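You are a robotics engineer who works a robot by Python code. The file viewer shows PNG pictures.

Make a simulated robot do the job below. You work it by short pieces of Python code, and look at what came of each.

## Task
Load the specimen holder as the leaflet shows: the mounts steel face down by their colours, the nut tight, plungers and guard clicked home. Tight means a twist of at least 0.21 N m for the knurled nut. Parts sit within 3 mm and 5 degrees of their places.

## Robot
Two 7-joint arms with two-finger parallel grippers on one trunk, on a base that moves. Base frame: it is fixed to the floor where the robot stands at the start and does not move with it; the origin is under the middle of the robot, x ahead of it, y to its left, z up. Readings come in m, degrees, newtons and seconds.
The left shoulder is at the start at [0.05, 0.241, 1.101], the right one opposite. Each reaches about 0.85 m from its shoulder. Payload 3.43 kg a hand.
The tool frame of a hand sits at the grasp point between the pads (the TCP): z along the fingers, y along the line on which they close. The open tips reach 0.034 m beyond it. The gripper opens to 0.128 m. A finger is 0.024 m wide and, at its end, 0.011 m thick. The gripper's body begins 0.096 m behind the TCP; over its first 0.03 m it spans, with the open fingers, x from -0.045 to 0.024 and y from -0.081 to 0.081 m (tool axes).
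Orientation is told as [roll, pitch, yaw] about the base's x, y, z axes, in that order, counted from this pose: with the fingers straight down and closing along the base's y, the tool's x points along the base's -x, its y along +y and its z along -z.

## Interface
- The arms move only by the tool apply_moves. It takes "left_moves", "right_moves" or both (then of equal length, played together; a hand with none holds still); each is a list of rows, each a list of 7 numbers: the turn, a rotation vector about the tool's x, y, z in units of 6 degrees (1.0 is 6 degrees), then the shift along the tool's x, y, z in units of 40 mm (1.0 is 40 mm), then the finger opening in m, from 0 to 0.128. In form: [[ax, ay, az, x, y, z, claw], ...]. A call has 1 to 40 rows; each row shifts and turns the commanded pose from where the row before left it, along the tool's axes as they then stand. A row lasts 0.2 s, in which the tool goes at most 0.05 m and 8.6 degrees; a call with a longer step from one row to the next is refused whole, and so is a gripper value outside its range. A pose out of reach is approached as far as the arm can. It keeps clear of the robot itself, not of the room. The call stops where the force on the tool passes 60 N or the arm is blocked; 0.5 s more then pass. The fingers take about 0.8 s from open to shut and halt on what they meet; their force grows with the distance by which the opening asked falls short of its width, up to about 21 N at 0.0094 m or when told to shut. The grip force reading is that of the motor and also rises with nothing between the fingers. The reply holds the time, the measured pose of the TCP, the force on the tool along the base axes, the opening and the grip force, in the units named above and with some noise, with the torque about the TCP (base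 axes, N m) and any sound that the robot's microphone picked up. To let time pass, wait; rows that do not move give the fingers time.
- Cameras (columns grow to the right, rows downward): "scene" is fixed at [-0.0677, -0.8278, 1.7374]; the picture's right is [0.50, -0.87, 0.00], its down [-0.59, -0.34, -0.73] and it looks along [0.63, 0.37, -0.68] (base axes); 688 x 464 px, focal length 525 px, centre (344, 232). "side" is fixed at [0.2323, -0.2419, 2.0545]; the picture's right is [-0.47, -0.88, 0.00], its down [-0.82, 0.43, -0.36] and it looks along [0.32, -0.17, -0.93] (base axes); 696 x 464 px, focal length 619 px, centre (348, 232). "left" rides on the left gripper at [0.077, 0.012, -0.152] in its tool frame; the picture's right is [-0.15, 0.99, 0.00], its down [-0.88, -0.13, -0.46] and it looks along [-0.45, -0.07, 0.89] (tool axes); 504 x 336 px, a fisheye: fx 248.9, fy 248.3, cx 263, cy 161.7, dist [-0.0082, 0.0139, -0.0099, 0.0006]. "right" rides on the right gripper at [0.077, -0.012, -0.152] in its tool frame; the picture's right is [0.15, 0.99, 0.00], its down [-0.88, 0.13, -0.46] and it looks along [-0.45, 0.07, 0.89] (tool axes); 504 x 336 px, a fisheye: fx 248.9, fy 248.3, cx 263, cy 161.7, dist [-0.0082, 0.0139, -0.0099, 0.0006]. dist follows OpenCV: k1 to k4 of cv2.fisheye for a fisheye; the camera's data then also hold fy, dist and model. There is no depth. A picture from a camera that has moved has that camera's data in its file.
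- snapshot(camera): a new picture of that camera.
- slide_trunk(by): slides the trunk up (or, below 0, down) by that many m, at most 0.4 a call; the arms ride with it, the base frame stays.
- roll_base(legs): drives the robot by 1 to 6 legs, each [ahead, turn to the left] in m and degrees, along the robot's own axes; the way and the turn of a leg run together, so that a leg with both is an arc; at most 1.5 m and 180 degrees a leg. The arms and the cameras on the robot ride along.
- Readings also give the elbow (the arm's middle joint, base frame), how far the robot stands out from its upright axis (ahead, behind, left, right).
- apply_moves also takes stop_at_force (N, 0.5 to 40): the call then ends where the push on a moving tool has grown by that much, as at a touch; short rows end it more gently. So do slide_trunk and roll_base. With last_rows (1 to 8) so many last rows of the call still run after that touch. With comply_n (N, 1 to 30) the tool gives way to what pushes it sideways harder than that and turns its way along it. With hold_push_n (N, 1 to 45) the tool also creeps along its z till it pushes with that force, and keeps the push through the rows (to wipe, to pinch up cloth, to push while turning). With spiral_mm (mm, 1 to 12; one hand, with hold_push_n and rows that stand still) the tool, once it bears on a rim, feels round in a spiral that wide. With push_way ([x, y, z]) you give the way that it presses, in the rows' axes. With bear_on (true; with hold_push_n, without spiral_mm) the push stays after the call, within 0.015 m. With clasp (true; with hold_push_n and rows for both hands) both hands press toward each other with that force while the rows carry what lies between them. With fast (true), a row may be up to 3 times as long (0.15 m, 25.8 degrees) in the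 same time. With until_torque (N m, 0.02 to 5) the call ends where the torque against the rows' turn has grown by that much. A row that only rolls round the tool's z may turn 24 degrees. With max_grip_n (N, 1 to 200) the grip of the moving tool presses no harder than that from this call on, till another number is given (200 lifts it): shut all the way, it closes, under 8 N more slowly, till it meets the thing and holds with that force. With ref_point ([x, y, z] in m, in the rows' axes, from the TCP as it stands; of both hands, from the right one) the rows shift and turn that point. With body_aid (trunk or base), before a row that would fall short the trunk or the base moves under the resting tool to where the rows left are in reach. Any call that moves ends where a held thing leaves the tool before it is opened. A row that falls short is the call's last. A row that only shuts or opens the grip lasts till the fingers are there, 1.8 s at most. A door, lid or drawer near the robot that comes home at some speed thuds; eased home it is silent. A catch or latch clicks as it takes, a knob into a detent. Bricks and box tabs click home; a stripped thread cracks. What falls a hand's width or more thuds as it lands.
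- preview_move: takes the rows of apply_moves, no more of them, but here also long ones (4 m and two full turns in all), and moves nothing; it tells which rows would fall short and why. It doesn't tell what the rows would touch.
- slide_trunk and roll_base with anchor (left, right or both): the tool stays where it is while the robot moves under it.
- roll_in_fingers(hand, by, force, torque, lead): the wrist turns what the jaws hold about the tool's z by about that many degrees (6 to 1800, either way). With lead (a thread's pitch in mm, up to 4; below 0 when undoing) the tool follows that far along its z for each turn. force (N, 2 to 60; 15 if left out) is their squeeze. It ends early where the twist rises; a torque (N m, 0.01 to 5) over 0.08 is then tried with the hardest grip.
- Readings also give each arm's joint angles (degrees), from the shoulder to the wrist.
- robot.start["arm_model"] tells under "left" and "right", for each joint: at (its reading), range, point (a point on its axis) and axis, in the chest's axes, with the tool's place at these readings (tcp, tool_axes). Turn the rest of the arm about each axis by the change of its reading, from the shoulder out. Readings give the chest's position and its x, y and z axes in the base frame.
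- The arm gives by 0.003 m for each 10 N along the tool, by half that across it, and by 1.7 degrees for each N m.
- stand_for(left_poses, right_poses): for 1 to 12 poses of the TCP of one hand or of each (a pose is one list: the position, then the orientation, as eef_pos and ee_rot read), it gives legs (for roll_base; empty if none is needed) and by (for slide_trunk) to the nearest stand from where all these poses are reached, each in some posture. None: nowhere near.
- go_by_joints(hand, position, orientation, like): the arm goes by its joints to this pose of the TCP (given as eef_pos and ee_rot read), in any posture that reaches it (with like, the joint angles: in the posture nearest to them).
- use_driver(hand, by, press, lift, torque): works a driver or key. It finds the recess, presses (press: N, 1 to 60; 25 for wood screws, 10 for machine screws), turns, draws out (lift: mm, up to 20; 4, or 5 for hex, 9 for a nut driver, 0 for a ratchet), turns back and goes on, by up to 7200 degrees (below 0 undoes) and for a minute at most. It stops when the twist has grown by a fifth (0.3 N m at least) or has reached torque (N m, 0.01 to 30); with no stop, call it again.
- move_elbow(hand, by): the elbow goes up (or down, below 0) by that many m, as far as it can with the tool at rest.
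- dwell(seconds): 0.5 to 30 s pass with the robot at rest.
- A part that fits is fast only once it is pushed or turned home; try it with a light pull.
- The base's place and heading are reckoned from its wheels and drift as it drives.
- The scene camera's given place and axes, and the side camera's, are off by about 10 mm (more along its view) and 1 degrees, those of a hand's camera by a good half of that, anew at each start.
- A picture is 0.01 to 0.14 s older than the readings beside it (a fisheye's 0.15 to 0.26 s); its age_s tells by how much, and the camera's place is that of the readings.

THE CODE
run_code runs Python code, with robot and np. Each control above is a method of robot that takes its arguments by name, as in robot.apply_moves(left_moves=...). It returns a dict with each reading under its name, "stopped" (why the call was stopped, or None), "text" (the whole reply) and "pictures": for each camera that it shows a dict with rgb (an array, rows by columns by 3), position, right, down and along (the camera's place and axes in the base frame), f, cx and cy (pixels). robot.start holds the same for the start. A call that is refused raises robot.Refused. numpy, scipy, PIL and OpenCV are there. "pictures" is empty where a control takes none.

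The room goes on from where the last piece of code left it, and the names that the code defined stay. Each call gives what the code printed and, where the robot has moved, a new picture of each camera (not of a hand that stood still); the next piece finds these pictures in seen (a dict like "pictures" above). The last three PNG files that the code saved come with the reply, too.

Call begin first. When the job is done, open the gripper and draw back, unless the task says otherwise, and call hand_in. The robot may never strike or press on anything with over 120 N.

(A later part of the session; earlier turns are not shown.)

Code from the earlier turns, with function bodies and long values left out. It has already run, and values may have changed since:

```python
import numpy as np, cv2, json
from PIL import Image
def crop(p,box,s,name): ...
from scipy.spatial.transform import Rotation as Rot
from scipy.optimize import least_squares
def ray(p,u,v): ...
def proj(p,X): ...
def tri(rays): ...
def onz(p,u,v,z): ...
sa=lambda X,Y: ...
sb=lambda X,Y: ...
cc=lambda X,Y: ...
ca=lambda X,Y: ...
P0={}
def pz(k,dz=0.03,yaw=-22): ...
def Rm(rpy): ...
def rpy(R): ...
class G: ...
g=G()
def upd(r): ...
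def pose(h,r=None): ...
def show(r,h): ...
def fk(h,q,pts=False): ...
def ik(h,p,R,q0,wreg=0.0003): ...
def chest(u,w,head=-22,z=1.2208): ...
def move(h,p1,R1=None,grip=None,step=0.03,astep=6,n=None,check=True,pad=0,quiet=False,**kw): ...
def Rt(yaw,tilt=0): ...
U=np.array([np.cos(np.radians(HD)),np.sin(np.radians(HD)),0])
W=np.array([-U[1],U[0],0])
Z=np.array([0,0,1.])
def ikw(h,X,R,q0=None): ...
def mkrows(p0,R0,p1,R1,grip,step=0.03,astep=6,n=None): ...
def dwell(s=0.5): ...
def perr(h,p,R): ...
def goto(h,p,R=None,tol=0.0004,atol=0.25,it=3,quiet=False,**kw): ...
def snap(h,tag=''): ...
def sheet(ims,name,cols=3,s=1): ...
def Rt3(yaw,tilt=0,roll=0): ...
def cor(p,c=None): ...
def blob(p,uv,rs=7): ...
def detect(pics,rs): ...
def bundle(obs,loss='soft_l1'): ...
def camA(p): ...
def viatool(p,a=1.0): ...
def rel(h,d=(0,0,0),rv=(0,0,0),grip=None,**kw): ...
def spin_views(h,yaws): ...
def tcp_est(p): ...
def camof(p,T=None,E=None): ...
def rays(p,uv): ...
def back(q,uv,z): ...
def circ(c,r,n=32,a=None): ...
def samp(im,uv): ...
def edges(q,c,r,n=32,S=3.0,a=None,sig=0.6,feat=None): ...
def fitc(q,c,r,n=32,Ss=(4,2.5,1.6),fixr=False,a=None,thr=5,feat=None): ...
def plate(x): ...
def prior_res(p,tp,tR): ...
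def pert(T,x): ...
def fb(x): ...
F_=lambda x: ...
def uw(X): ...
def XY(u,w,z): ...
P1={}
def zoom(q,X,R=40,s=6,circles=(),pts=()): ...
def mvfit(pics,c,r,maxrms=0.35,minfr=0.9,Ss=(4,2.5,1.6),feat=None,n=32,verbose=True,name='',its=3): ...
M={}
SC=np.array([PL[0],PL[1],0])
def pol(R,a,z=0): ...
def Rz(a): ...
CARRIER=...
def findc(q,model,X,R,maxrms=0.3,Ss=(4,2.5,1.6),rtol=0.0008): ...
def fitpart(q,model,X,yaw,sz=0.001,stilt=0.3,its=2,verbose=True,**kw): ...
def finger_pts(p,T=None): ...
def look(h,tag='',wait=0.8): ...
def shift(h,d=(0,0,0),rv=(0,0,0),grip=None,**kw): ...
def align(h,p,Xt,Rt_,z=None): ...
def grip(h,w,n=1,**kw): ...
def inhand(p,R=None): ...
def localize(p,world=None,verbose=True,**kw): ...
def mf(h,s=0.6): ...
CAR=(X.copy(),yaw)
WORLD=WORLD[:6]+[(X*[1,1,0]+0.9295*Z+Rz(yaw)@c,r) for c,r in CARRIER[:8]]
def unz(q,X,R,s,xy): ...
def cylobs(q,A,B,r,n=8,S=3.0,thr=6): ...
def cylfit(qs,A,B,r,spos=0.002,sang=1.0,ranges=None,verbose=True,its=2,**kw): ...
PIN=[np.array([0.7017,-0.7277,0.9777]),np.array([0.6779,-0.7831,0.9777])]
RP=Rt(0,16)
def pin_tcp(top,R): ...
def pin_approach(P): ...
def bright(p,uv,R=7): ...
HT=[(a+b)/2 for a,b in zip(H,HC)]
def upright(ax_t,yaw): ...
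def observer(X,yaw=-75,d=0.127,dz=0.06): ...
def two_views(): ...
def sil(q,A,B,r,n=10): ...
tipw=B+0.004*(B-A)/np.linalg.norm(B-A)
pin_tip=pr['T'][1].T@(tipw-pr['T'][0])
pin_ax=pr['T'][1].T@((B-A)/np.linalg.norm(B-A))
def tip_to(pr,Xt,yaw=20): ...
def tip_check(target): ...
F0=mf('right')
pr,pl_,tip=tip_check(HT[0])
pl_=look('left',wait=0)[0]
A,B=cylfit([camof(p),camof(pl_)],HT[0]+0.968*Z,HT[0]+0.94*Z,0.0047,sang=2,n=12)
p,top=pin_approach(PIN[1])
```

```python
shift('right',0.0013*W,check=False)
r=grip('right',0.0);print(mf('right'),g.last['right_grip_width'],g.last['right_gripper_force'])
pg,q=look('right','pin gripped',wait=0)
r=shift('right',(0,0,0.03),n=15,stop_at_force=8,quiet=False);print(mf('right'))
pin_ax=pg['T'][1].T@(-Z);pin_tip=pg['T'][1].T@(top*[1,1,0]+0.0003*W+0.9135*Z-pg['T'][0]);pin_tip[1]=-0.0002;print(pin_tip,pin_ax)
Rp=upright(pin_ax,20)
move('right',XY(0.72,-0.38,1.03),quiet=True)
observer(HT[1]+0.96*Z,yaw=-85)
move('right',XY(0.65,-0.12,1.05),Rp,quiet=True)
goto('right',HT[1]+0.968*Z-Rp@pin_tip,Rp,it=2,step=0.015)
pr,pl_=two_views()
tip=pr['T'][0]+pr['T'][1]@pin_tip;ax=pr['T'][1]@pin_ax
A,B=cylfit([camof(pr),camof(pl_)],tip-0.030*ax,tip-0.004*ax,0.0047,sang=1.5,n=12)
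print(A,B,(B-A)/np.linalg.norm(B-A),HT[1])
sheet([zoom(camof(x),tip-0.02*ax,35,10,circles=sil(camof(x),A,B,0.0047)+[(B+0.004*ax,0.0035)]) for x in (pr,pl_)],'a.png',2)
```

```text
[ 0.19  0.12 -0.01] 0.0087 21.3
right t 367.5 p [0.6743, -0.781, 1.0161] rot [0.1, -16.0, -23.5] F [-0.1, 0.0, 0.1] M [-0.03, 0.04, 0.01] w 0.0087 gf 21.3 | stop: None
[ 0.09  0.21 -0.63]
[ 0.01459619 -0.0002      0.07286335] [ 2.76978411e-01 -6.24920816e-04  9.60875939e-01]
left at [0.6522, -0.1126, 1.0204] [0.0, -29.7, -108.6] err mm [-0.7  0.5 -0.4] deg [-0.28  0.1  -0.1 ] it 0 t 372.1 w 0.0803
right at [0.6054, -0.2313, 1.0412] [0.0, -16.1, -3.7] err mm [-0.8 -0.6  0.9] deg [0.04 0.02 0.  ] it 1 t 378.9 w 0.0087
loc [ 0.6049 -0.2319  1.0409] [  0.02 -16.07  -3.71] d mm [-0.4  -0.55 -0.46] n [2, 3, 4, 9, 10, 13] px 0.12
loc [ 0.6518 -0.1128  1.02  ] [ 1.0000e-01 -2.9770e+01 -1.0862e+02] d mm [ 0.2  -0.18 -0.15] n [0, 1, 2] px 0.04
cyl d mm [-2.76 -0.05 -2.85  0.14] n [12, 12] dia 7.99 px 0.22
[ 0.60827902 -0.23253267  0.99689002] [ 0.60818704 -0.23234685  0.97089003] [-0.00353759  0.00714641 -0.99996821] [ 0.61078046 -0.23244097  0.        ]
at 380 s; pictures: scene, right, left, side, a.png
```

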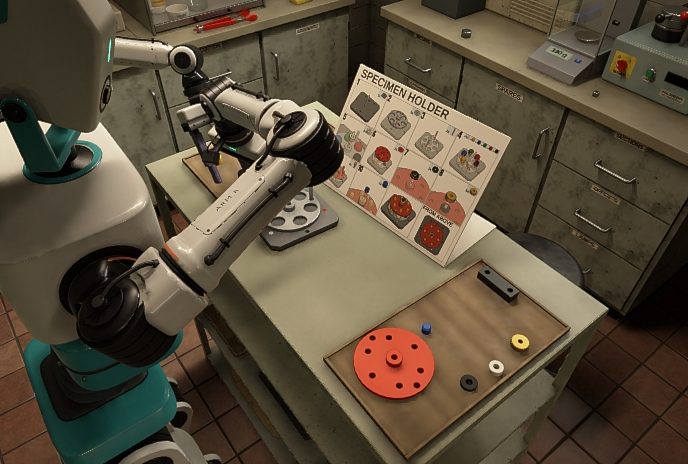

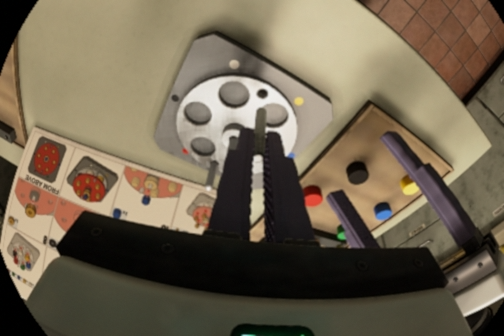

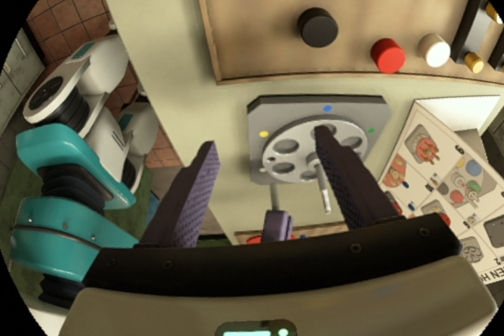

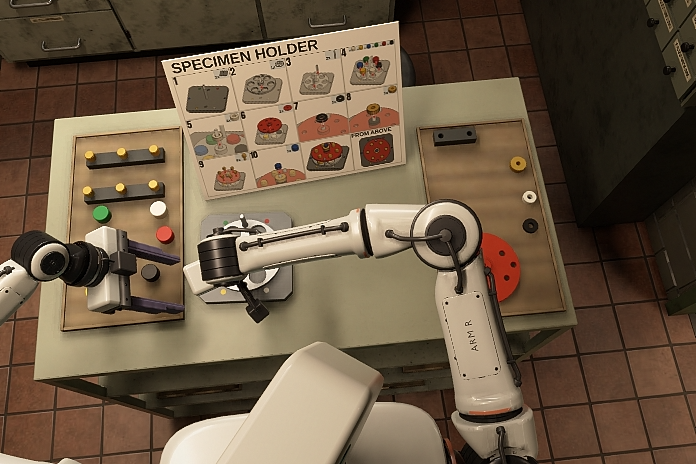

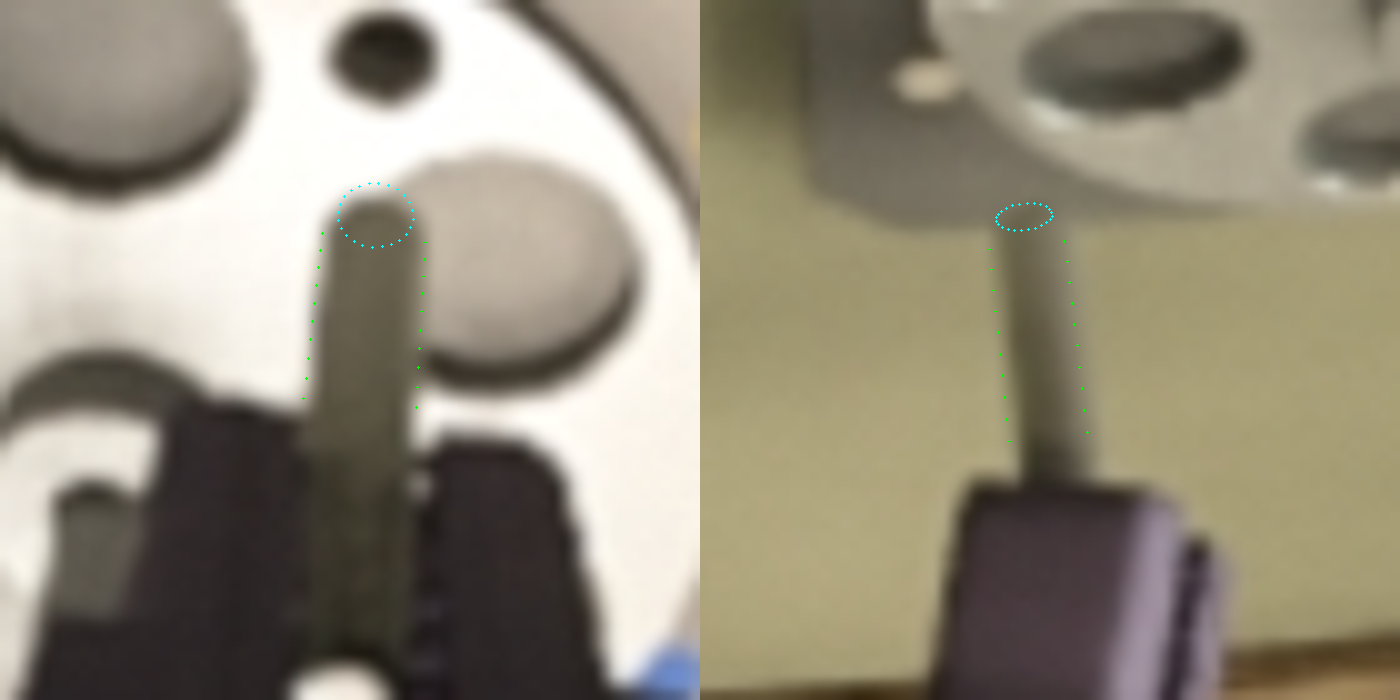

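```python
tipw=B+0.003*ax+0.0004*U
pin_tip=pr['T'][1].T@(tipw-pr['T'][0]);print(pin_tip,pin_ax)
tip_to(pr,HT[1]+0.937*Z);pr,pl_,tip=tip_check(HT[1])
for i in range(3):
    d=(HT[1]-tip)*[1,1,0]
    if np.linalg.norm(d)<0.0004: break
    shift('right',d*0.8-0.001*Z,check=False);pr,pl_,tip=tip_check(HT[1])
import shutil;shutil.copy('a.png','b.png')
print(mf('right'))
r=shift('right',(0,0,0.9055-tip[2]),n=30,stop_at_force=5,quiet=False);print(mf('right'))
pr,pl_,tip=tip_check(HT[1])
```

```text
[ 0.01669549 -0.000378    0.07121806] [ 2.76978411e-01 -6.24920816e-04  9.60875939e-01]
align [  2.21   0.05 -30.89] [ 0.01 -0.02 -0.  ]
loc [ 0.6061 -0.2322  1.0095] [  0.06 -16.08  -3.67] d mm [-0.26  0.12 -0.36] n [2, 3, 4, 9, 10, 11] px 0.11
loc [ 0.6518 -0.1128  1.02  ] [ 1.0000e-01 -2.9770e+01 -1.0863e+02] d mm [ 0.19 -0.21 -0.18] n [0, 1, 2] px 0.05
tip [ 0.6097 -0.2327  0.9364] off mm [-1.06 -0.29] ax [-0.e+00  3.e-04 -1.e+00]
loc [ 0.6071 -0.2318  1.0084] [  0.02 -16.11  -3.63] d mm [0.11 0.76 0.14] n [2, 3, 4, 9, 10, 11] px 0.13
loc [ 0.6518 -0.1128  1.0201] [ 1.0000e-01 -2.9770e+01 -1.0863e+02] d mm [ 0.22 -0.13 -0.12] n [0, 1, 2] px 0.03
tip [ 0.6107 -0.2324  0.9353] off mm [-0.03  0.05] ax [ 4.e-04 -3.e-04 -1.e+00]
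[ 0.01 -0.03 -0.43]
right t 389.7 p [0.6068, -0.2317, 0.9832] rot [0.0, -16.1, -3.6] F [-0.4, -0.5, 0.4] M [-0.02, -0.04, 0.0] w 0.0087 gf 21.0 | stop: stopped in row 27 (right hand): the force on the tool changed by as much as was asked; the commanded pose now lies on the row's line, as far along as the tool got
[-0.2  -0.41  0.32]
loc [ 0.6063 -0.2318  0.9829] [  0.06 -16.08  -3.67] d mm [-0.39  0.2  -0.04] n [2, 3, 4, 10, 11] px 0.11
loc [ 0.6518 -0.1128  1.02  ] [ 1.0000e-01 -2.9770e+01 -1.0863e+02] d mm [ 0.22 -0.22 -0.21] n [0, 1, 2] px 0.04
tip [ 0.61   -0.2323  0.9099] off mm [-0.8   0.11] ax [ 1.e-04  3.e-04 -1.e+00]
at 391 s; pictures: scene, right, side, b.png, a.png
```

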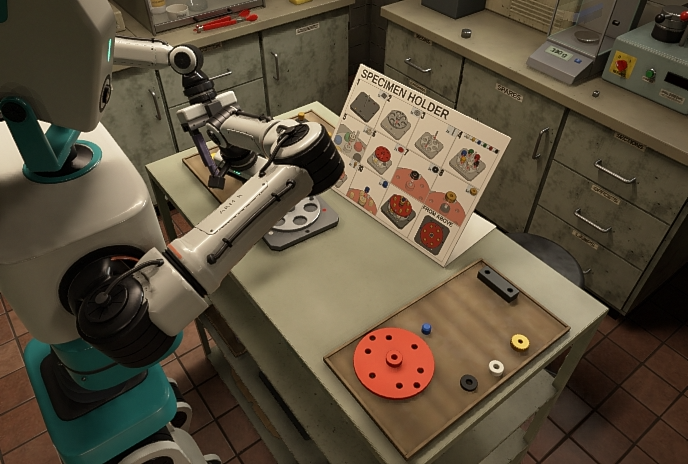

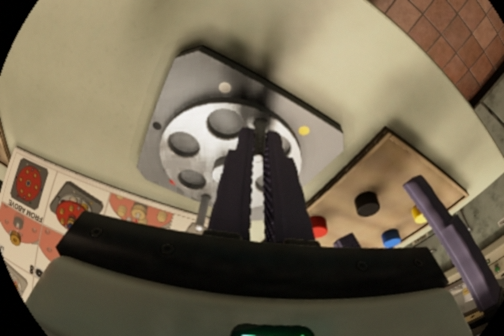

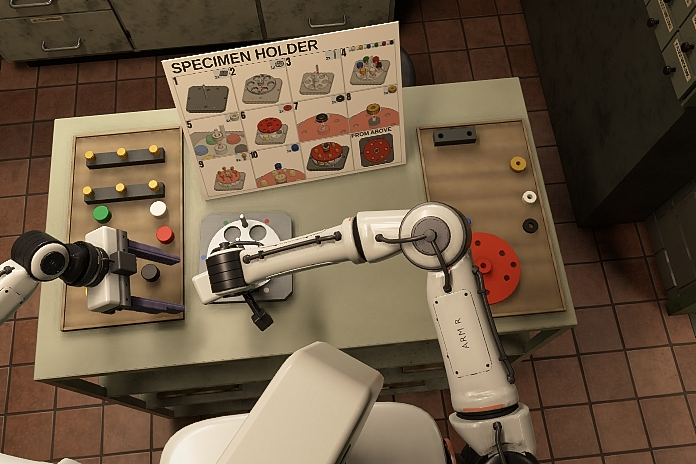

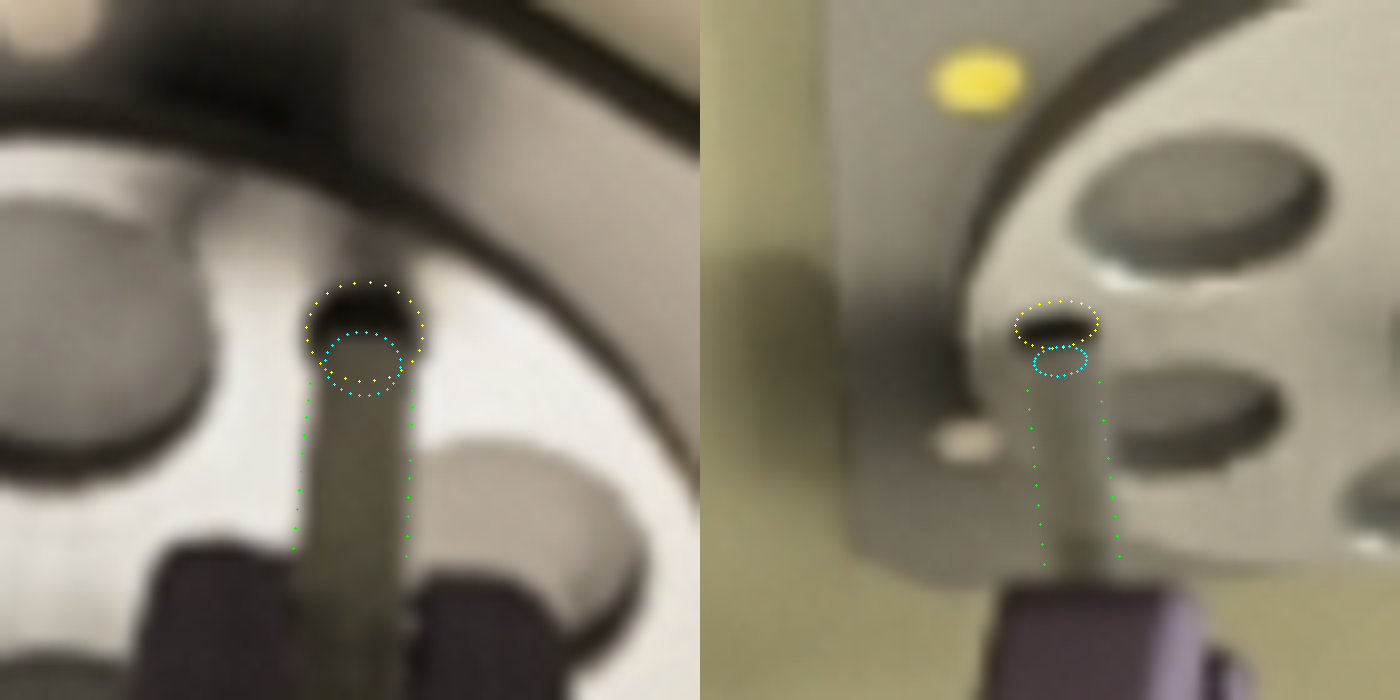

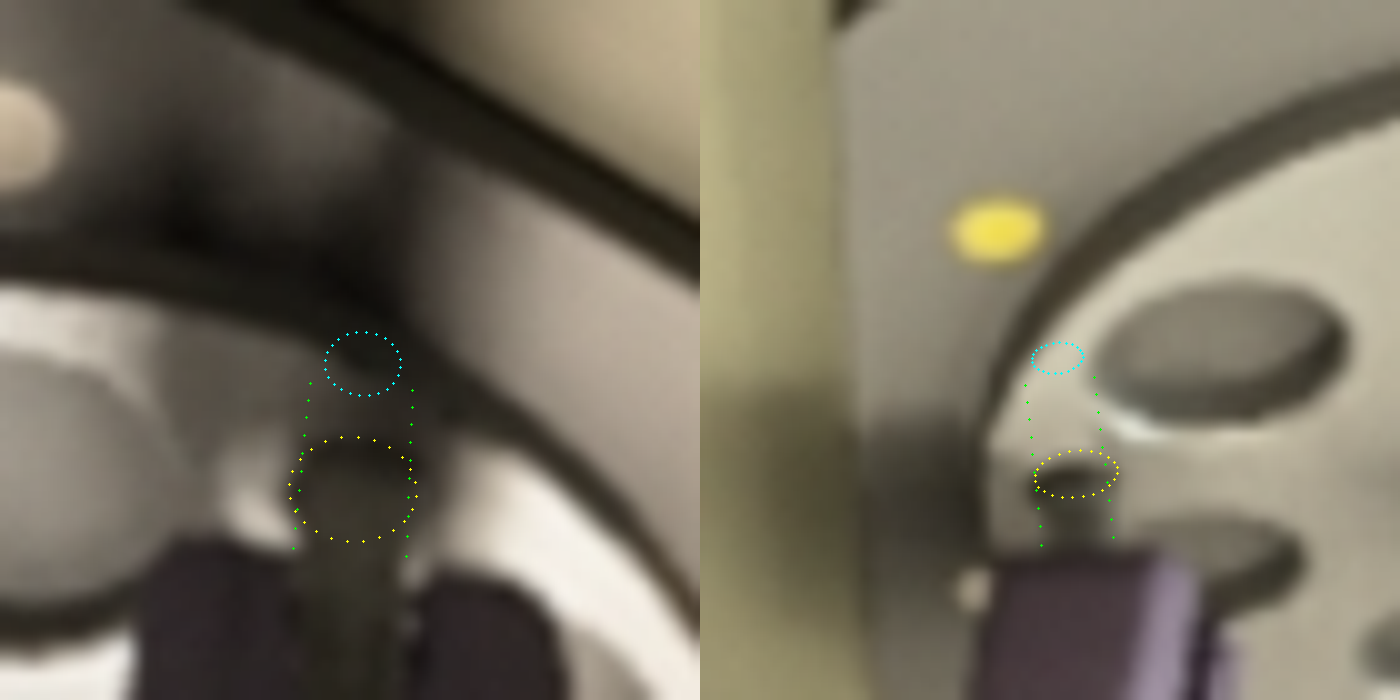

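```python
grip('right',0.03);print(mf('right'))
shift('right',(0,0,0.04),step=0.01);shift('right',(0,0,0.05))
pa=look('right','pins in')[0];localize(pa)
move('right',XY(0.66,-0.25,1.07),Rt(20,10),grip=0.128,quiet=True)
for k in ('my','mb','mg','mk','mr','mw','p1','p3','p4','p6'): print(k,uw(P0[k]))
move('left',XY(0.68,0.22,1.04),Rt(-60,10),grip=0.128,quiet=True)
tray_l=[]
for u,w,z,y,t in ((0.72,0.25,1.01,-60,0),(0.70,0.26,1.0,0,0),(0.76,0.26,1.01,50,0),(0.80,0.26,1.02,0,0),(0.88,0.27,1.03,0,15),(0.89,0.27,1.03,30,25),(0.88,0.30,1.03,-35,25),(0.92,0.28,1.03,0,28)):
    try:
        goto('left',XY(u,w,z),Rt(y,t),it=1,quiet=True);tray_l.append(look('left','tray')[0])
    except RuntimeError as e: print(u,w,e)
sheet(tray_l+[pa],'a.png',3)
```

```text
[ 0.05 -0.09  0.29]
loc [ 0.6062 -0.2307  1.0733] [  0.05 -16.05  -3.67] d mm [-0.07  0.32  0.07] n [2, 3, 4, 9, 10, 11] px 0.09
my [0.6586 0.3115 0.9622]
mb [0.7311 0.3261 0.9615]
mg [0.8147 0.3111 0.9596]
mk [0.689  0.2144 0.9557]
mr [0.7632 0.1889 0.9567]
mw [0.8176 0.203  0.9571]
p1 [0.9357 0.3371 0.9751]
p3 [0.9411 0.2125 0.972 ]
p4 [0.8576 0.3346 0.9759]
p6 [0.8624 0.2098 0.9732]
at 427 s; pictures: scene, right, left, side, a.png
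```

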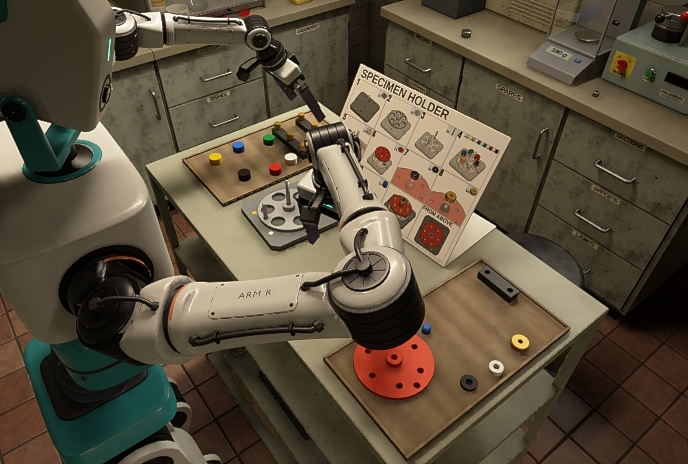

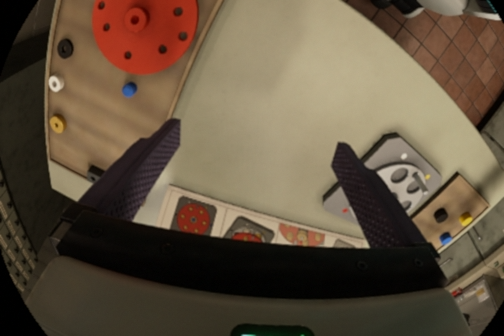

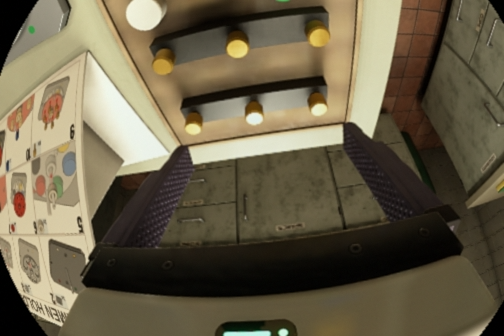

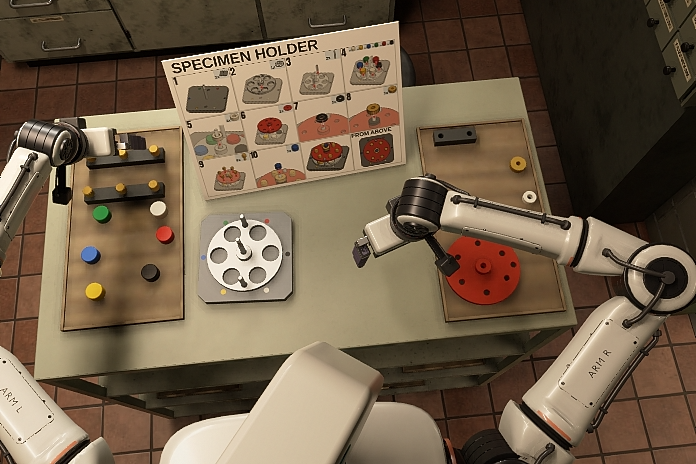

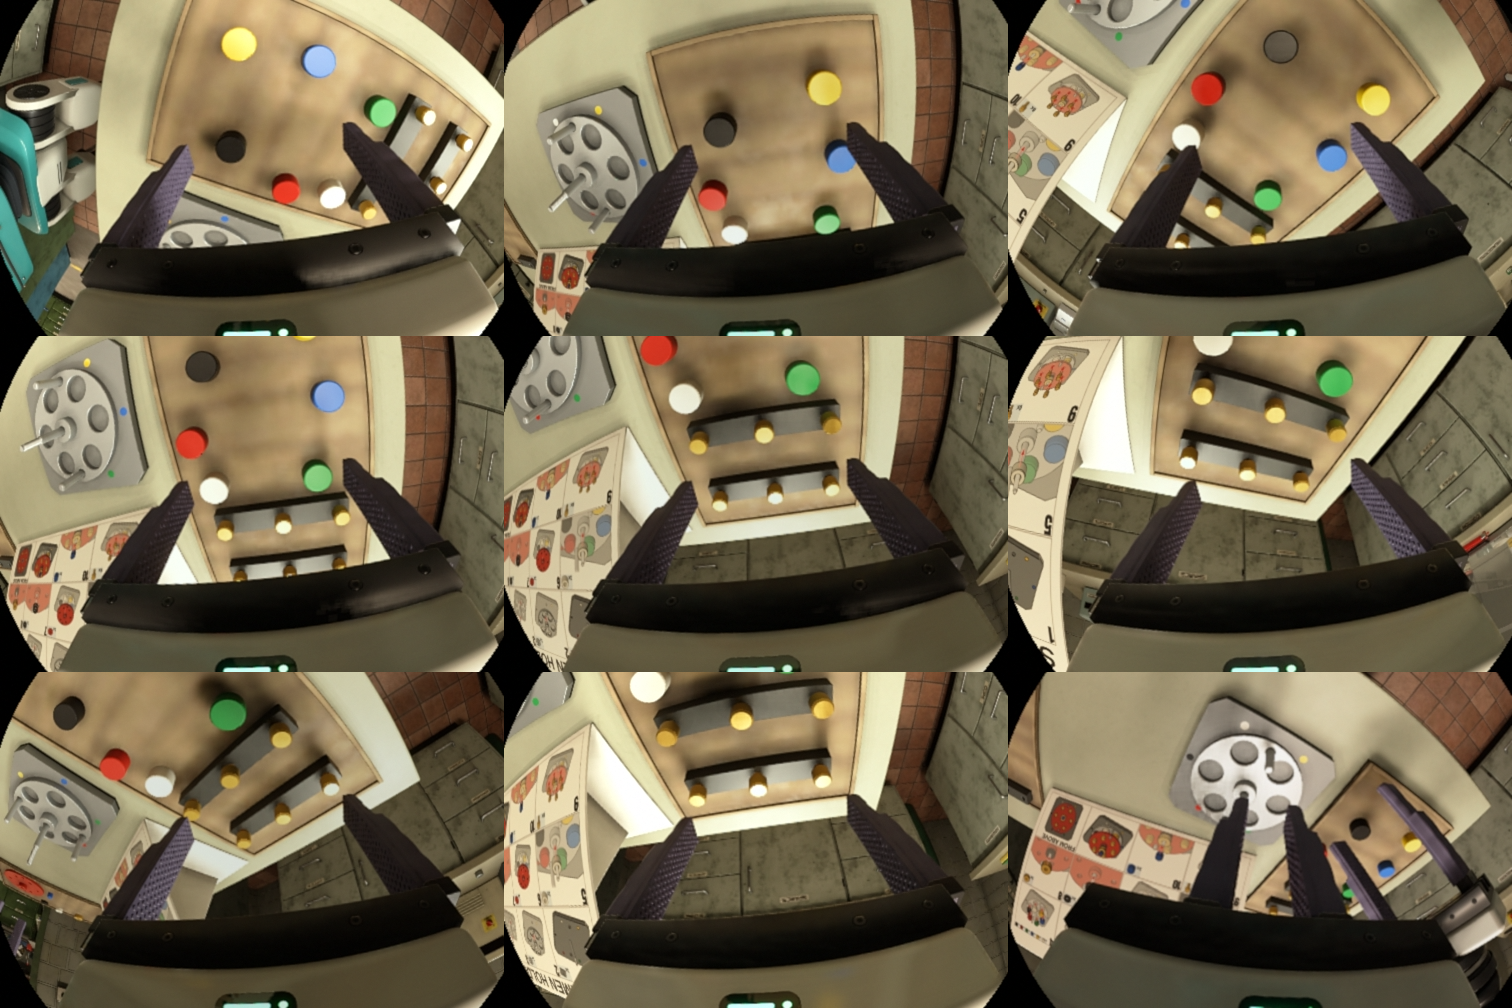

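```python
clk={'my':{0:(239,44),1:(320,89),2:(366,100)},'mb':{0:(319,61),2:(325,157),3:(329,62)},'mg':{0:(381,112),1:(323,222),2:(260,197),3:(318,141),4:(299,44),5:(328,44)},
'mk':{0:(230,147),1:(215,131),2:(273,46),3:(202,31)},'mr':{0:(286,191),1:(208,196),2:(200,89),3:(190,107)},'mw':{0:(333,197),1:(230,235),3:(213,155),4:(180,64)},
'p1':{0:(467,145),4:(329,154),5:(294,150),6:(332,118),7:(319,107)},'p2':{4:(271,162),5:(239,138),6:(284,146),7:(255,118)},'p3':{4:(215,170),5:(179,127),6:(243,170),7:(192,129)},
'p4':{0:(429,118),3:(343,183),4:(329,91),5:(330,98),6:(282,69),7:(319,38)},'p5':{3:(283,191),4:(260,99),5:(267,79),6:(229,108),7:(237,48)},'p6':{3:(224,198),4:(193,110),5:(193,60),6:(191,141),7:(162,67)}}
for k,v in clk.items():
    X,e=tri([ray(camof(tray_l[i]),*uv) for i,uv in v.items()]);P1[k]=X;print(k,X.round(4),uw(X),np.round(np.array(e)*1000,1))
for k in ('my','mb','mg','mk','mr','mw'): M[k]=mvfit(tray_l,P1[k]*[1,1,0]+0.932*Z,0.015,maxrms=0.8,name=k,Ss=(3,2,1.4))
ims=[zoom(camof(tray_l[i]),P1[k],24,8,circles=[M[k],(M[k][0]*[1,1,0]+0.913*Z,M[k][1])]) for k,i in (('my',2),('mb',2),('mg',1),('mk',6),('mr',6),('mw',6))]
ims+=[zoom(camof(tray_l[i]),P1[k],24,8,circles=[(P1[k],0.009)]) for k,i in (('p1',7),('p2',7),('p4',0),('p5',7),('p6',5),('p3',6))]
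sheet(ims,'a.png',4)
```

```text
my [0.7382 0.0209 0.9313] [0.6675 0.3159 0.9313] [0.8 0.5 0.5]
mb [0.8116 0.0041 0.9308] [0.7415 0.33   0.9308] [0.6 0.6 1.1]
mg [ 0.8824 -0.046   0.9289] [0.8265 0.3125 0.9289] [1.1 0.5 0.3 1.  1.9 0.6]
mk [ 0.7214 -0.0839  0.9284] [0.6943 0.2132 0.9284] [1.  0.9 0.3 0.3]
mr [ 0.7792 -0.1387  0.9296] [0.7692 0.1862 0.9296] [0.9 1.2 1.2 1. ]
mw [ 0.8363 -0.1501  0.9321] [0.8261 0.1987 0.9321] [0.8 0.8 1.2 1.1]
p1 [ 1.0041 -0.0746  0.9509] [0.9495 0.3353 0.9509] [1.2 0.6 0.4 1.7 1.4]
p2 [ 0.9816 -0.1362  0.9476] [0.9535 0.2699 0.9476] [0.7 0.5 0.6 0.7]
p3 [ 0.9547 -0.1969  0.9486] [0.9533 0.2034 0.9486] [0.6 1.3 2.8 1.4]
p4 [ 0.9309 -0.0436  0.9512] [0.8699 0.3342 0.9512] [0.8 1.4 0.7 1.5 1.2 0.6]
p5 [ 0.9056 -0.1038  0.9491] [0.871  0.2689 0.9491] [0.4 0.5 0.8 1.1 0.4]
p6 [ 0.8806 -0.1656  0.9468] [0.8729 0.2023 0.9468] [0.4 0.7 1.2 1.7 1.5]
my [0.7376 0.0214 0.9334] uw [0.6668 0.3161 0.9334] r 15.56 views [0, 1, 2] e [0.4 0.2 0.3]
mb [0.8115 0.0038 0.9335] uw [0.7415 0.3296 0.9335] r 15.17 views [0, 2, 3] e [0.1 0.6 0.5]
mg [ 0.8827 -0.0465  0.9321] uw [0.827  0.3122 0.9321] r 15.3 views [0, 1, 2, 3, 4, 5, 6] e [0.4 0.6 0.5 1.  0.4 0.2 0.4]
mk too few [6]
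mr [ 0.78   -0.1397  0.9313] uw [0.7704 0.1856 0.9313] r 15.47 views [2, 3, 6] e [0.9 1.1 0.3]
mw [ 0.836  -0.1499  0.9319] uw [0.8257 0.1988 0.9319] r 15.92 views [0, 1, 3, 4, 6] e [0.4 0.8 0.9 0.5 0.6]
at 427 s; pictures: a.png
```

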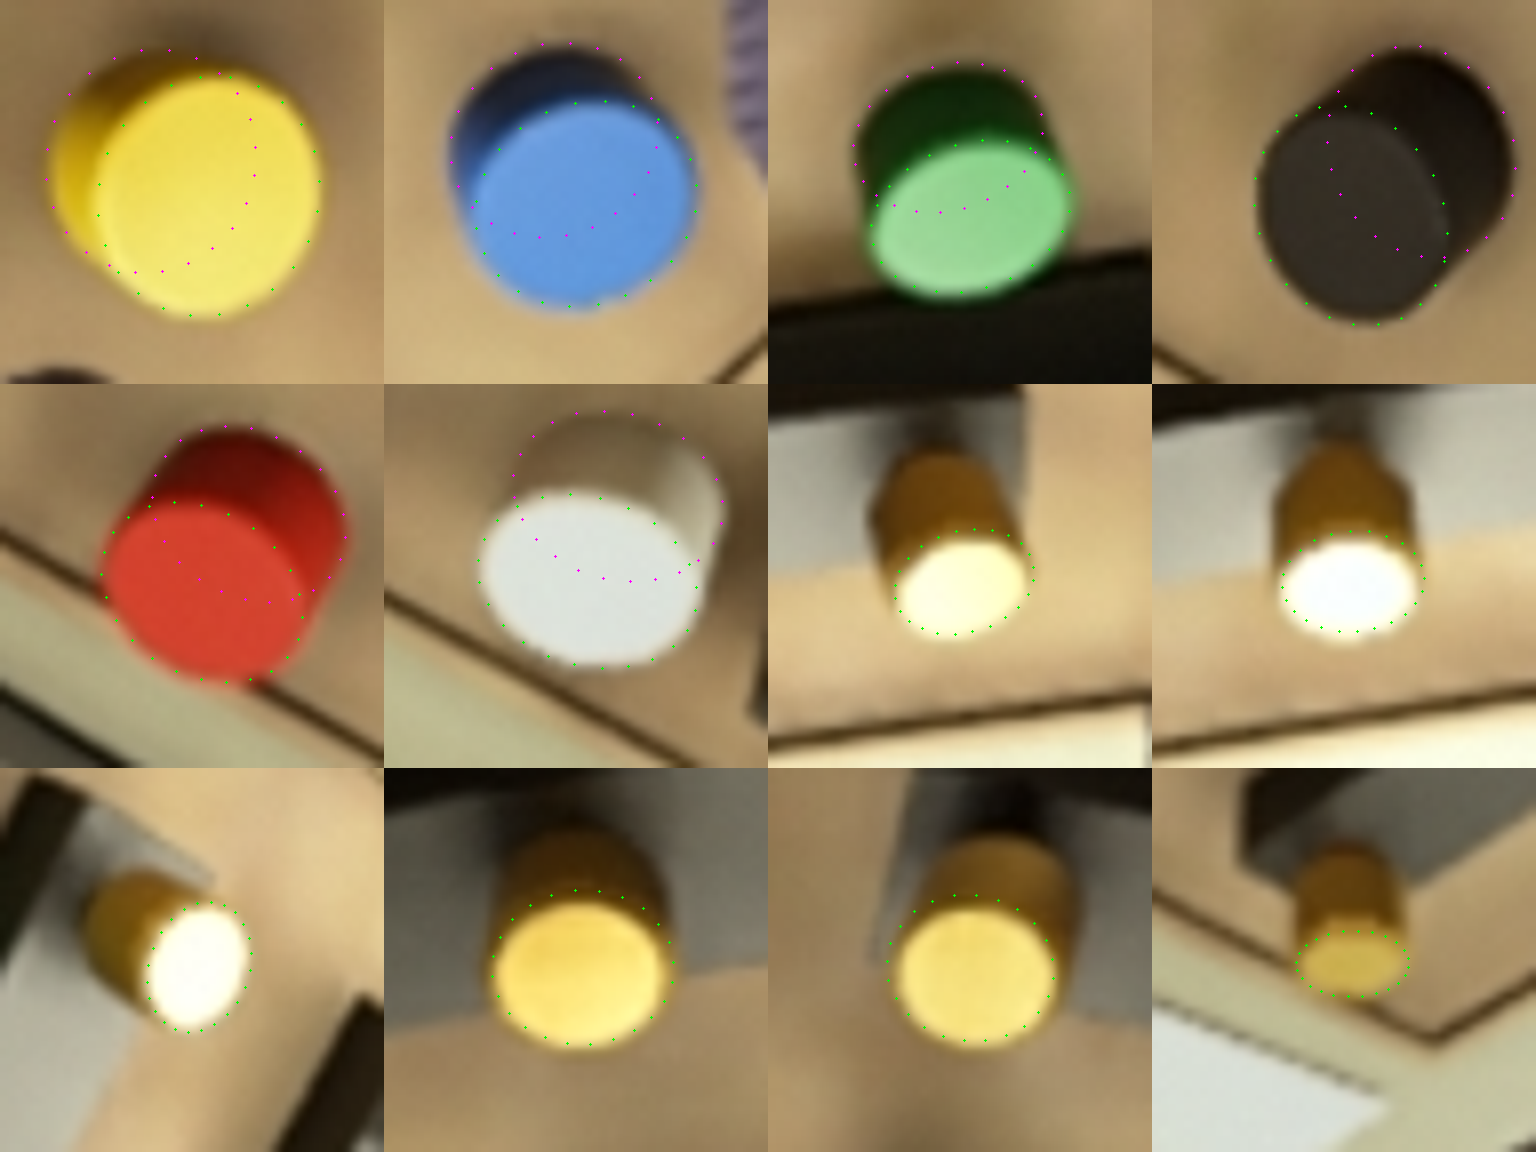

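```python
pp=[p for p in g.pics if p['cam']=='right' and abs(p['w']-0.0462)<0.001][0]
qt=camof(pp,(np.zeros(3),np.eye(3)))
im=np.array(Image.fromarray(pp['rgb']).crop((150,110,370,260)).resize((1320,900),Image.BICUBIC)).astype(float)
im=(255*(im/255)**0.55).astype(np.uint8)
for s_ in (-1,1):
  for z in np.arange(0.034,-0.097,-0.01):
    for t in (0,0.01,0.02,0.03):
        a=(proj(qt,[0.012,s_*(0.0231+t),z])-[150,110]+0.5)*6-0.5
        cv2.circle(im,(int(a[0]),int(a[1])),2,(0,255,0) if t else (255,255,0),-1)
Image.fromarray(im).save('a.png')
```

```text
at 427 s; pictures: a.png
```

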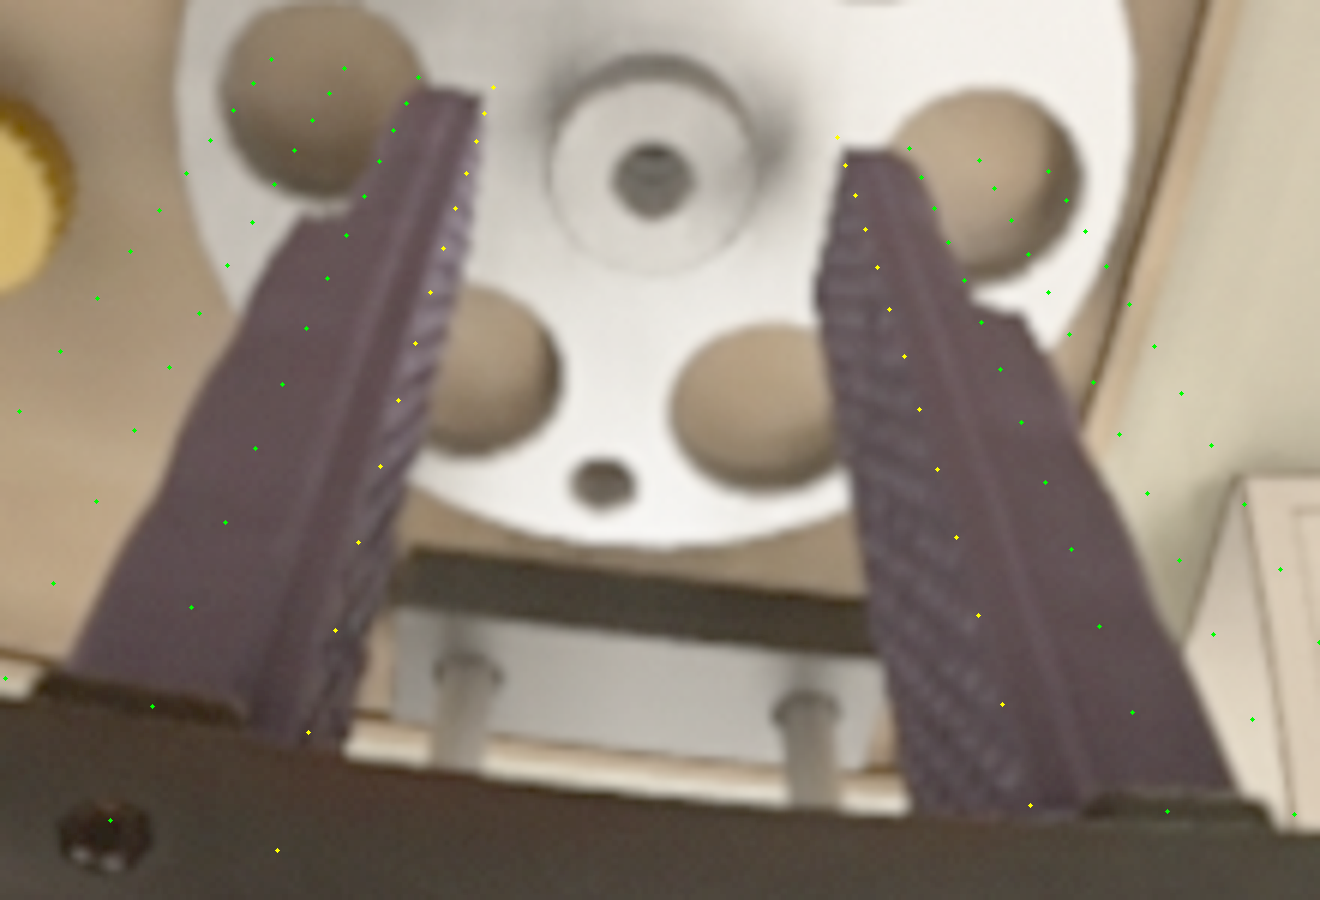

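```python
def edge_pts(q,c,r,a,S,**kw):
    E,m=edges(q,c,r,len(a),S,a,**kw);ok=m>5
    return back(q,E[ok],c[2])[:,:2] if ok.any() else np.zeros((0,2))
def fitpuck(q,top,r,hgt,far=60,near=50,near_top=True,bottom=True,Ss=(3.5,2.2,1.5),verbose=True,sr=0.3):
    "upright cylinder of known height: far arc of the top, near arcs of top and foot"
    c=np.array(top,float);rr=r
    for S in Ss:
        v=c-q['position'];a0=np.arctan2(v[1],v[0]);groups=[edge_pts(q,c,rr,a0+np.radians(np.linspace(-far,far,15)),S)]
        an=a0+np.pi+np.radians(np.linspace(-near,near,13))
        if near_top and S<3: groups.append(edge_pts(q,c,rr,an,S))
        if bottom: groups.append(edge_pts(q,c-hgt*Z,rr,an,S))
        X=np.concatenate(groups)*1000;c0=c[:2]*1000
        s=least_squares(lambda x:np.r_[(np.linalg.norm(X-x[:2],axis=1)-x[2]),(x[2]-r*1000)*0.25/sr*2,(x[:2]-c0)*0.02],np.r_[c0,rr*1000],loss='soft_l1',f_scale=0.25)
        c[:2]=s.x[:2]/1000;rr=s.x[2]/1000
    if verbose: print('puck',c.round(4),'r',round(rr*1000,2),'groups',[(len(G_),round(float(np.median(np.linalg.norm(G_-c[:2],axis=1)-rr))*1000,2)) for G_ in groups if len(G_)])
    return c
MT=0.9325;MR=0.0155
M['mk']=(np.array([0.7217,-0.0841,MT]),MR)
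def hover_pick(h,X,yaw,r,hgt,depth,opening,tilt=0,img='a.png',**kw):
    R=Rt(yaw,tilt);X=np.array(X,float)
    T=lambda X,dz:X+(dz-depth)*Z-R[:,2]*0.034
    goto(h,T(X,0.06),R,it=1,grip=opening,quiet=True)
    move(h,T(X,depth+0.004),R,step=0.015,quiet=True)
    p,q=look(h);X1=fitpuck(q,X,r,hgt,**kw);t=T(X1,0.0015);align(h,p,t,R,z=t[2])
    for i in range(3):
        p,q=look(h);X1=fitpuck(q,X1,r,hgt,**kw);t=T(X1,0);d=t-p['T'][0];print('left over',(d*1000).round(2))
        if np.linalg.norm(d[:2])<0.0006 and abs(d[2])<0.0008: break
        shift(h,d*0.9,check=False)
    Image.fromarray(zoom(q,X1,40,8,circles=[(X1,r),(X1-hgt*Z,r)],pts=finger_pts(p))).save(img)
    return p,X1
move('left',XY(0.78,0.26,1.04),Rt(0,5),quiet=True)
p,X1=hover_pick('left',M['mk'][0],0,MR,0.0195,0.009,0.048)
```

```text
puck [ 0.7217 -0.0845  0.9325] r 15.4 groups [(15, 0.02), (13, -0.62), (13, 0.4)]
align [ 1.06 -0.34 -9.54] [-0.19 -0.13 -0.31]
puck [ 0.7221 -0.085   0.9325] r 15.4 groups [(15, 0.0), (13, -0.62), (13, 0.38)]
left over [-0.11  0.43 -2.14]
puck [ 0.7212 -0.0847  0.9325] r 15.41 groups [(15, 0.02), (13, -0.65), (13, 0.23)]
left over [-0.82 -0.97  0.17]
puck [ 0.7224 -0.0844  0.9325] r 15.36 groups [(15, -0.03), (13, -0.55), (13, 0.4)]
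left over [ 0.2  -0.22  0.39]
at 436 s; pictures: scene, left, side, a.png
```

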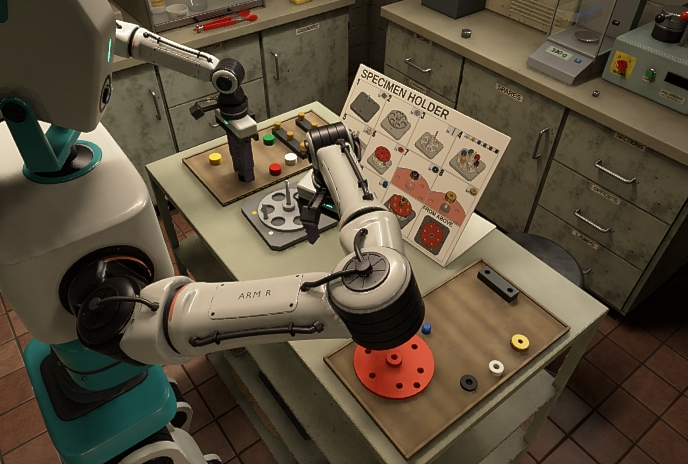

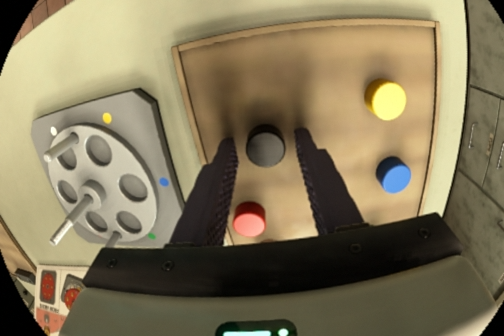

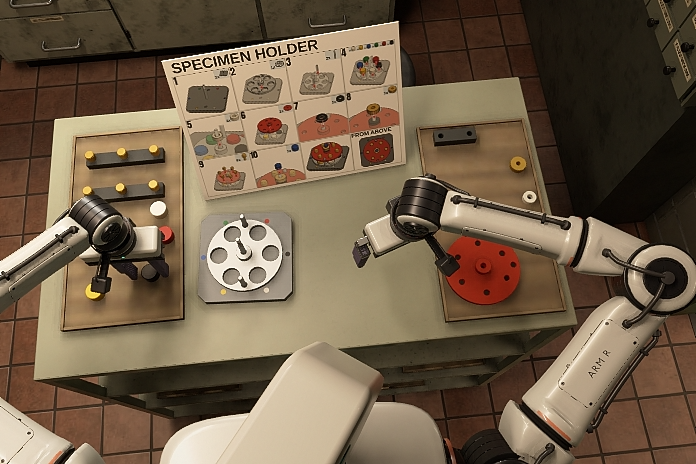

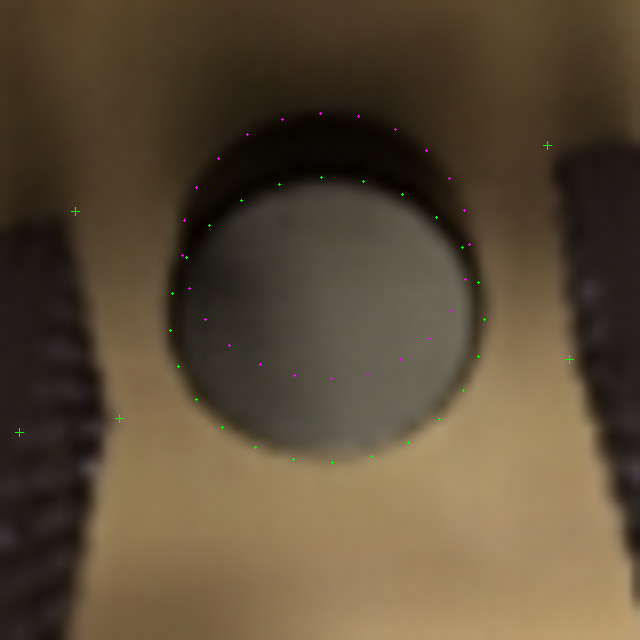

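```python
def grab(h,X1,r,hgt,lift=0.03,**kw):
    grip(h,0.0);F=mf(h);print('gripped w',g.last[h+'_grip_width'],'F',F)
    p,q=look(h,wait=0);X=fitpuck(q,X1,r,hgt,far=45,near=40,**kw);held=p['T'][1].T@(X-p['T'][0]);ax=p['T'][1].T@(-Z);print('held',held.round(4))
    shift(h,(0,0,lift),step=0.006);print(mf(h),g.last[h+'_grip_width'])
    return held,ax,p
held,hax,pg=grab('left',X1,MR,0.0195)
shift('left',(0,0,0.09))
move('left',XY(0.68,0.16,1.14),Rt(-90,50),quiet=True)
move('right',XY(0.68,-0.04,1.10),Rt(90,50),quiet=True)
p,q=look('right');tl=pose('left');Xb=tl[0]+tl[1]@(held+0.0195*hax)
Image.fromarray(zoom(q,Xb,40,10)).save('a.png')
```

```text
gripped w 0.0304 F [0.   0.19 0.01]
puck [ 0.7224 -0.0844  0.9325] r 15.22 groups [(15, -0.05), (13, -0.38), (10, 0.55)]
held [-0.0002 -0.0001  0.0246]
[ 0.1  -0.4  -0.16] 0.0304
at 450 s; pictures: scene, right, left, side, a.png
```

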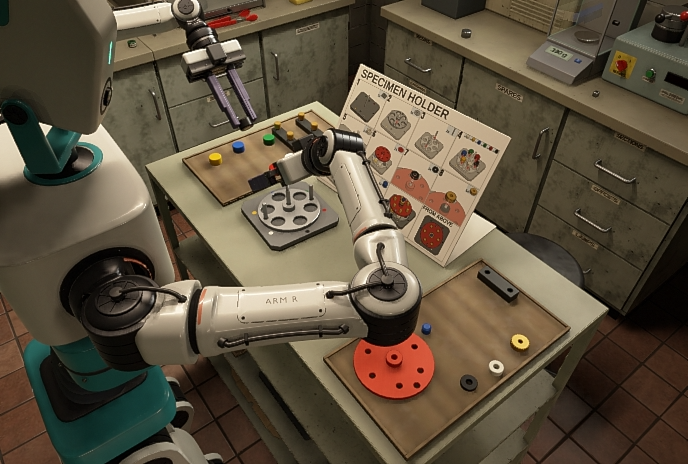

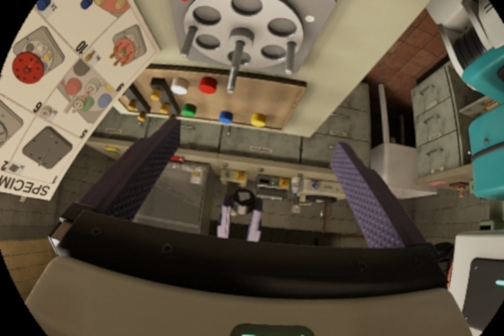

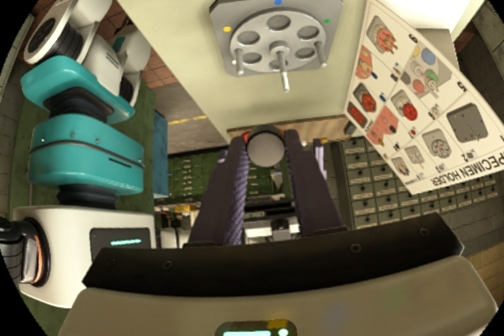

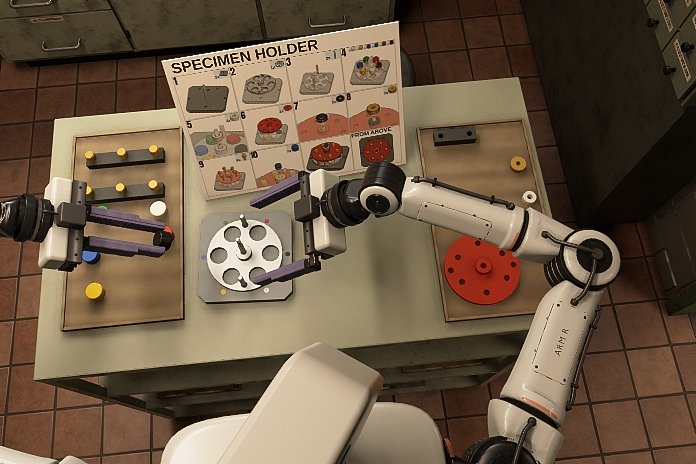

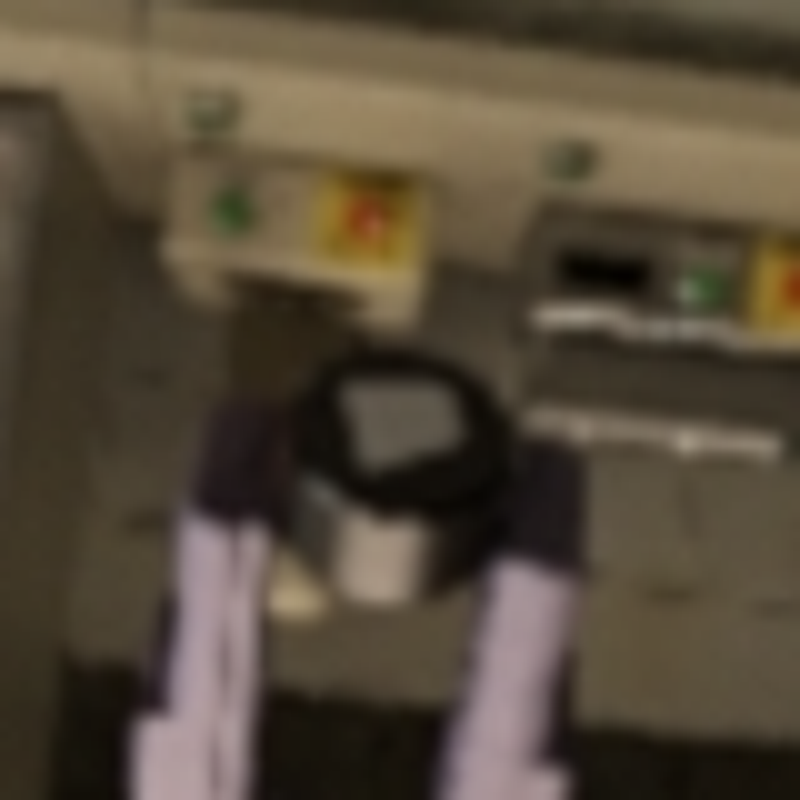

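```python
move('right',XY(0.66,-0.27,1.07),Rt(20,10),quiet=True)
DOTS=WORLD[:6];POCK=dict(zip(('mg','mb','my','mw','mk','mr'),WORLD[6:12]));PANG=dict(zip(('mg','mb','my','mw','mk','mr'),range(30,360,60)))
filled=set()
def world(): return DOTS+[v for k,v in POCK.items() if k not in filled]
def upright_from(R,ax_t):
    a=R@ax_t;v=np.cross(a,-Z);return Rot.from_rotvec(v/max(np.linalg.norm(v),1e-12)*np.arcsin(np.linalg.norm(v))).as_matrix()@R
def over_pocket(k,held,hax,yaw):
    R=upright_from(Rt(yaw),hax);C=POCK[k][0]*[1,1,0];bot=held+0.0195*hax
    goto('left',C+1.028*Z-R@bot,R,it=1,quiet=True)
    p,q=look('left',wait=0.3);localize(p,world());t=C+0.975*Z-R@bot;align('left',p,t,R,z=t[2])
    p,q=look('left');localize(p,world());t=C+0.9355*Z-R@bot;align('left',p,t,R,z=t[2])
    for i in range(4):
        p,q=look('left');localize(p,world());B=p['T'][0]+p['T'][1]@bot;d=(C-B)*[1,1,0];print('bottom',B.round(4),'off',(d*1000).round(2))
        if np.linalg.norm(d)<0.0004: break
        shift('left',d*0.85,check=False)
    q=camof(p)
    Image.fromarray(zoom(q,B,90,5,circles=[(B,MR),(B+0.0195*Z,MR)]+[(c,r,(255,255,255)) for c,r in world()],pts=finger_pts(p))).save('a.png')
    return p,B
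move('left',XY(0.70,0.16,1.10),Rt(-3),quiet=True)
p,B=over_pocket('mk',held,hax,-3)
fitpart(camof(p),CARRIER[:6],SC+0.9295*Z,CAR[1],sz=0.0005,stilt=0.1);print(CAR)
```

```text
Traceback (most recent call last):
  File "code54", line 21, in <module>
    p,B=over_pocket('mk',held,hax,-3)
        ~~~~~~~~~~~^^^^^^^^^^^^^^^^^^
  File "code54", line 11, in over_pocket
    p,q=look('left',wait=0.3);localize(p,world());t=C+0.975*Z-R@bot;align('left',p,t,R,z=t[2])
        ~~~~^^^^^^^^^^^^^^^^^
  File "code31", line 32, in look
    if wait: dwell(wait)
             ~~~~~^^^^^^
  File "code17", line 10, in dwell
    def dwell(s=0.5): return upd(robot.dwell(seconds=s))
                                 ~~~~~~~~~~~^^^^^^^^^^^
Refused: 0.3 is not a number from 0.5 to 30
at 459 s; pictures: scene, right, left, side
```

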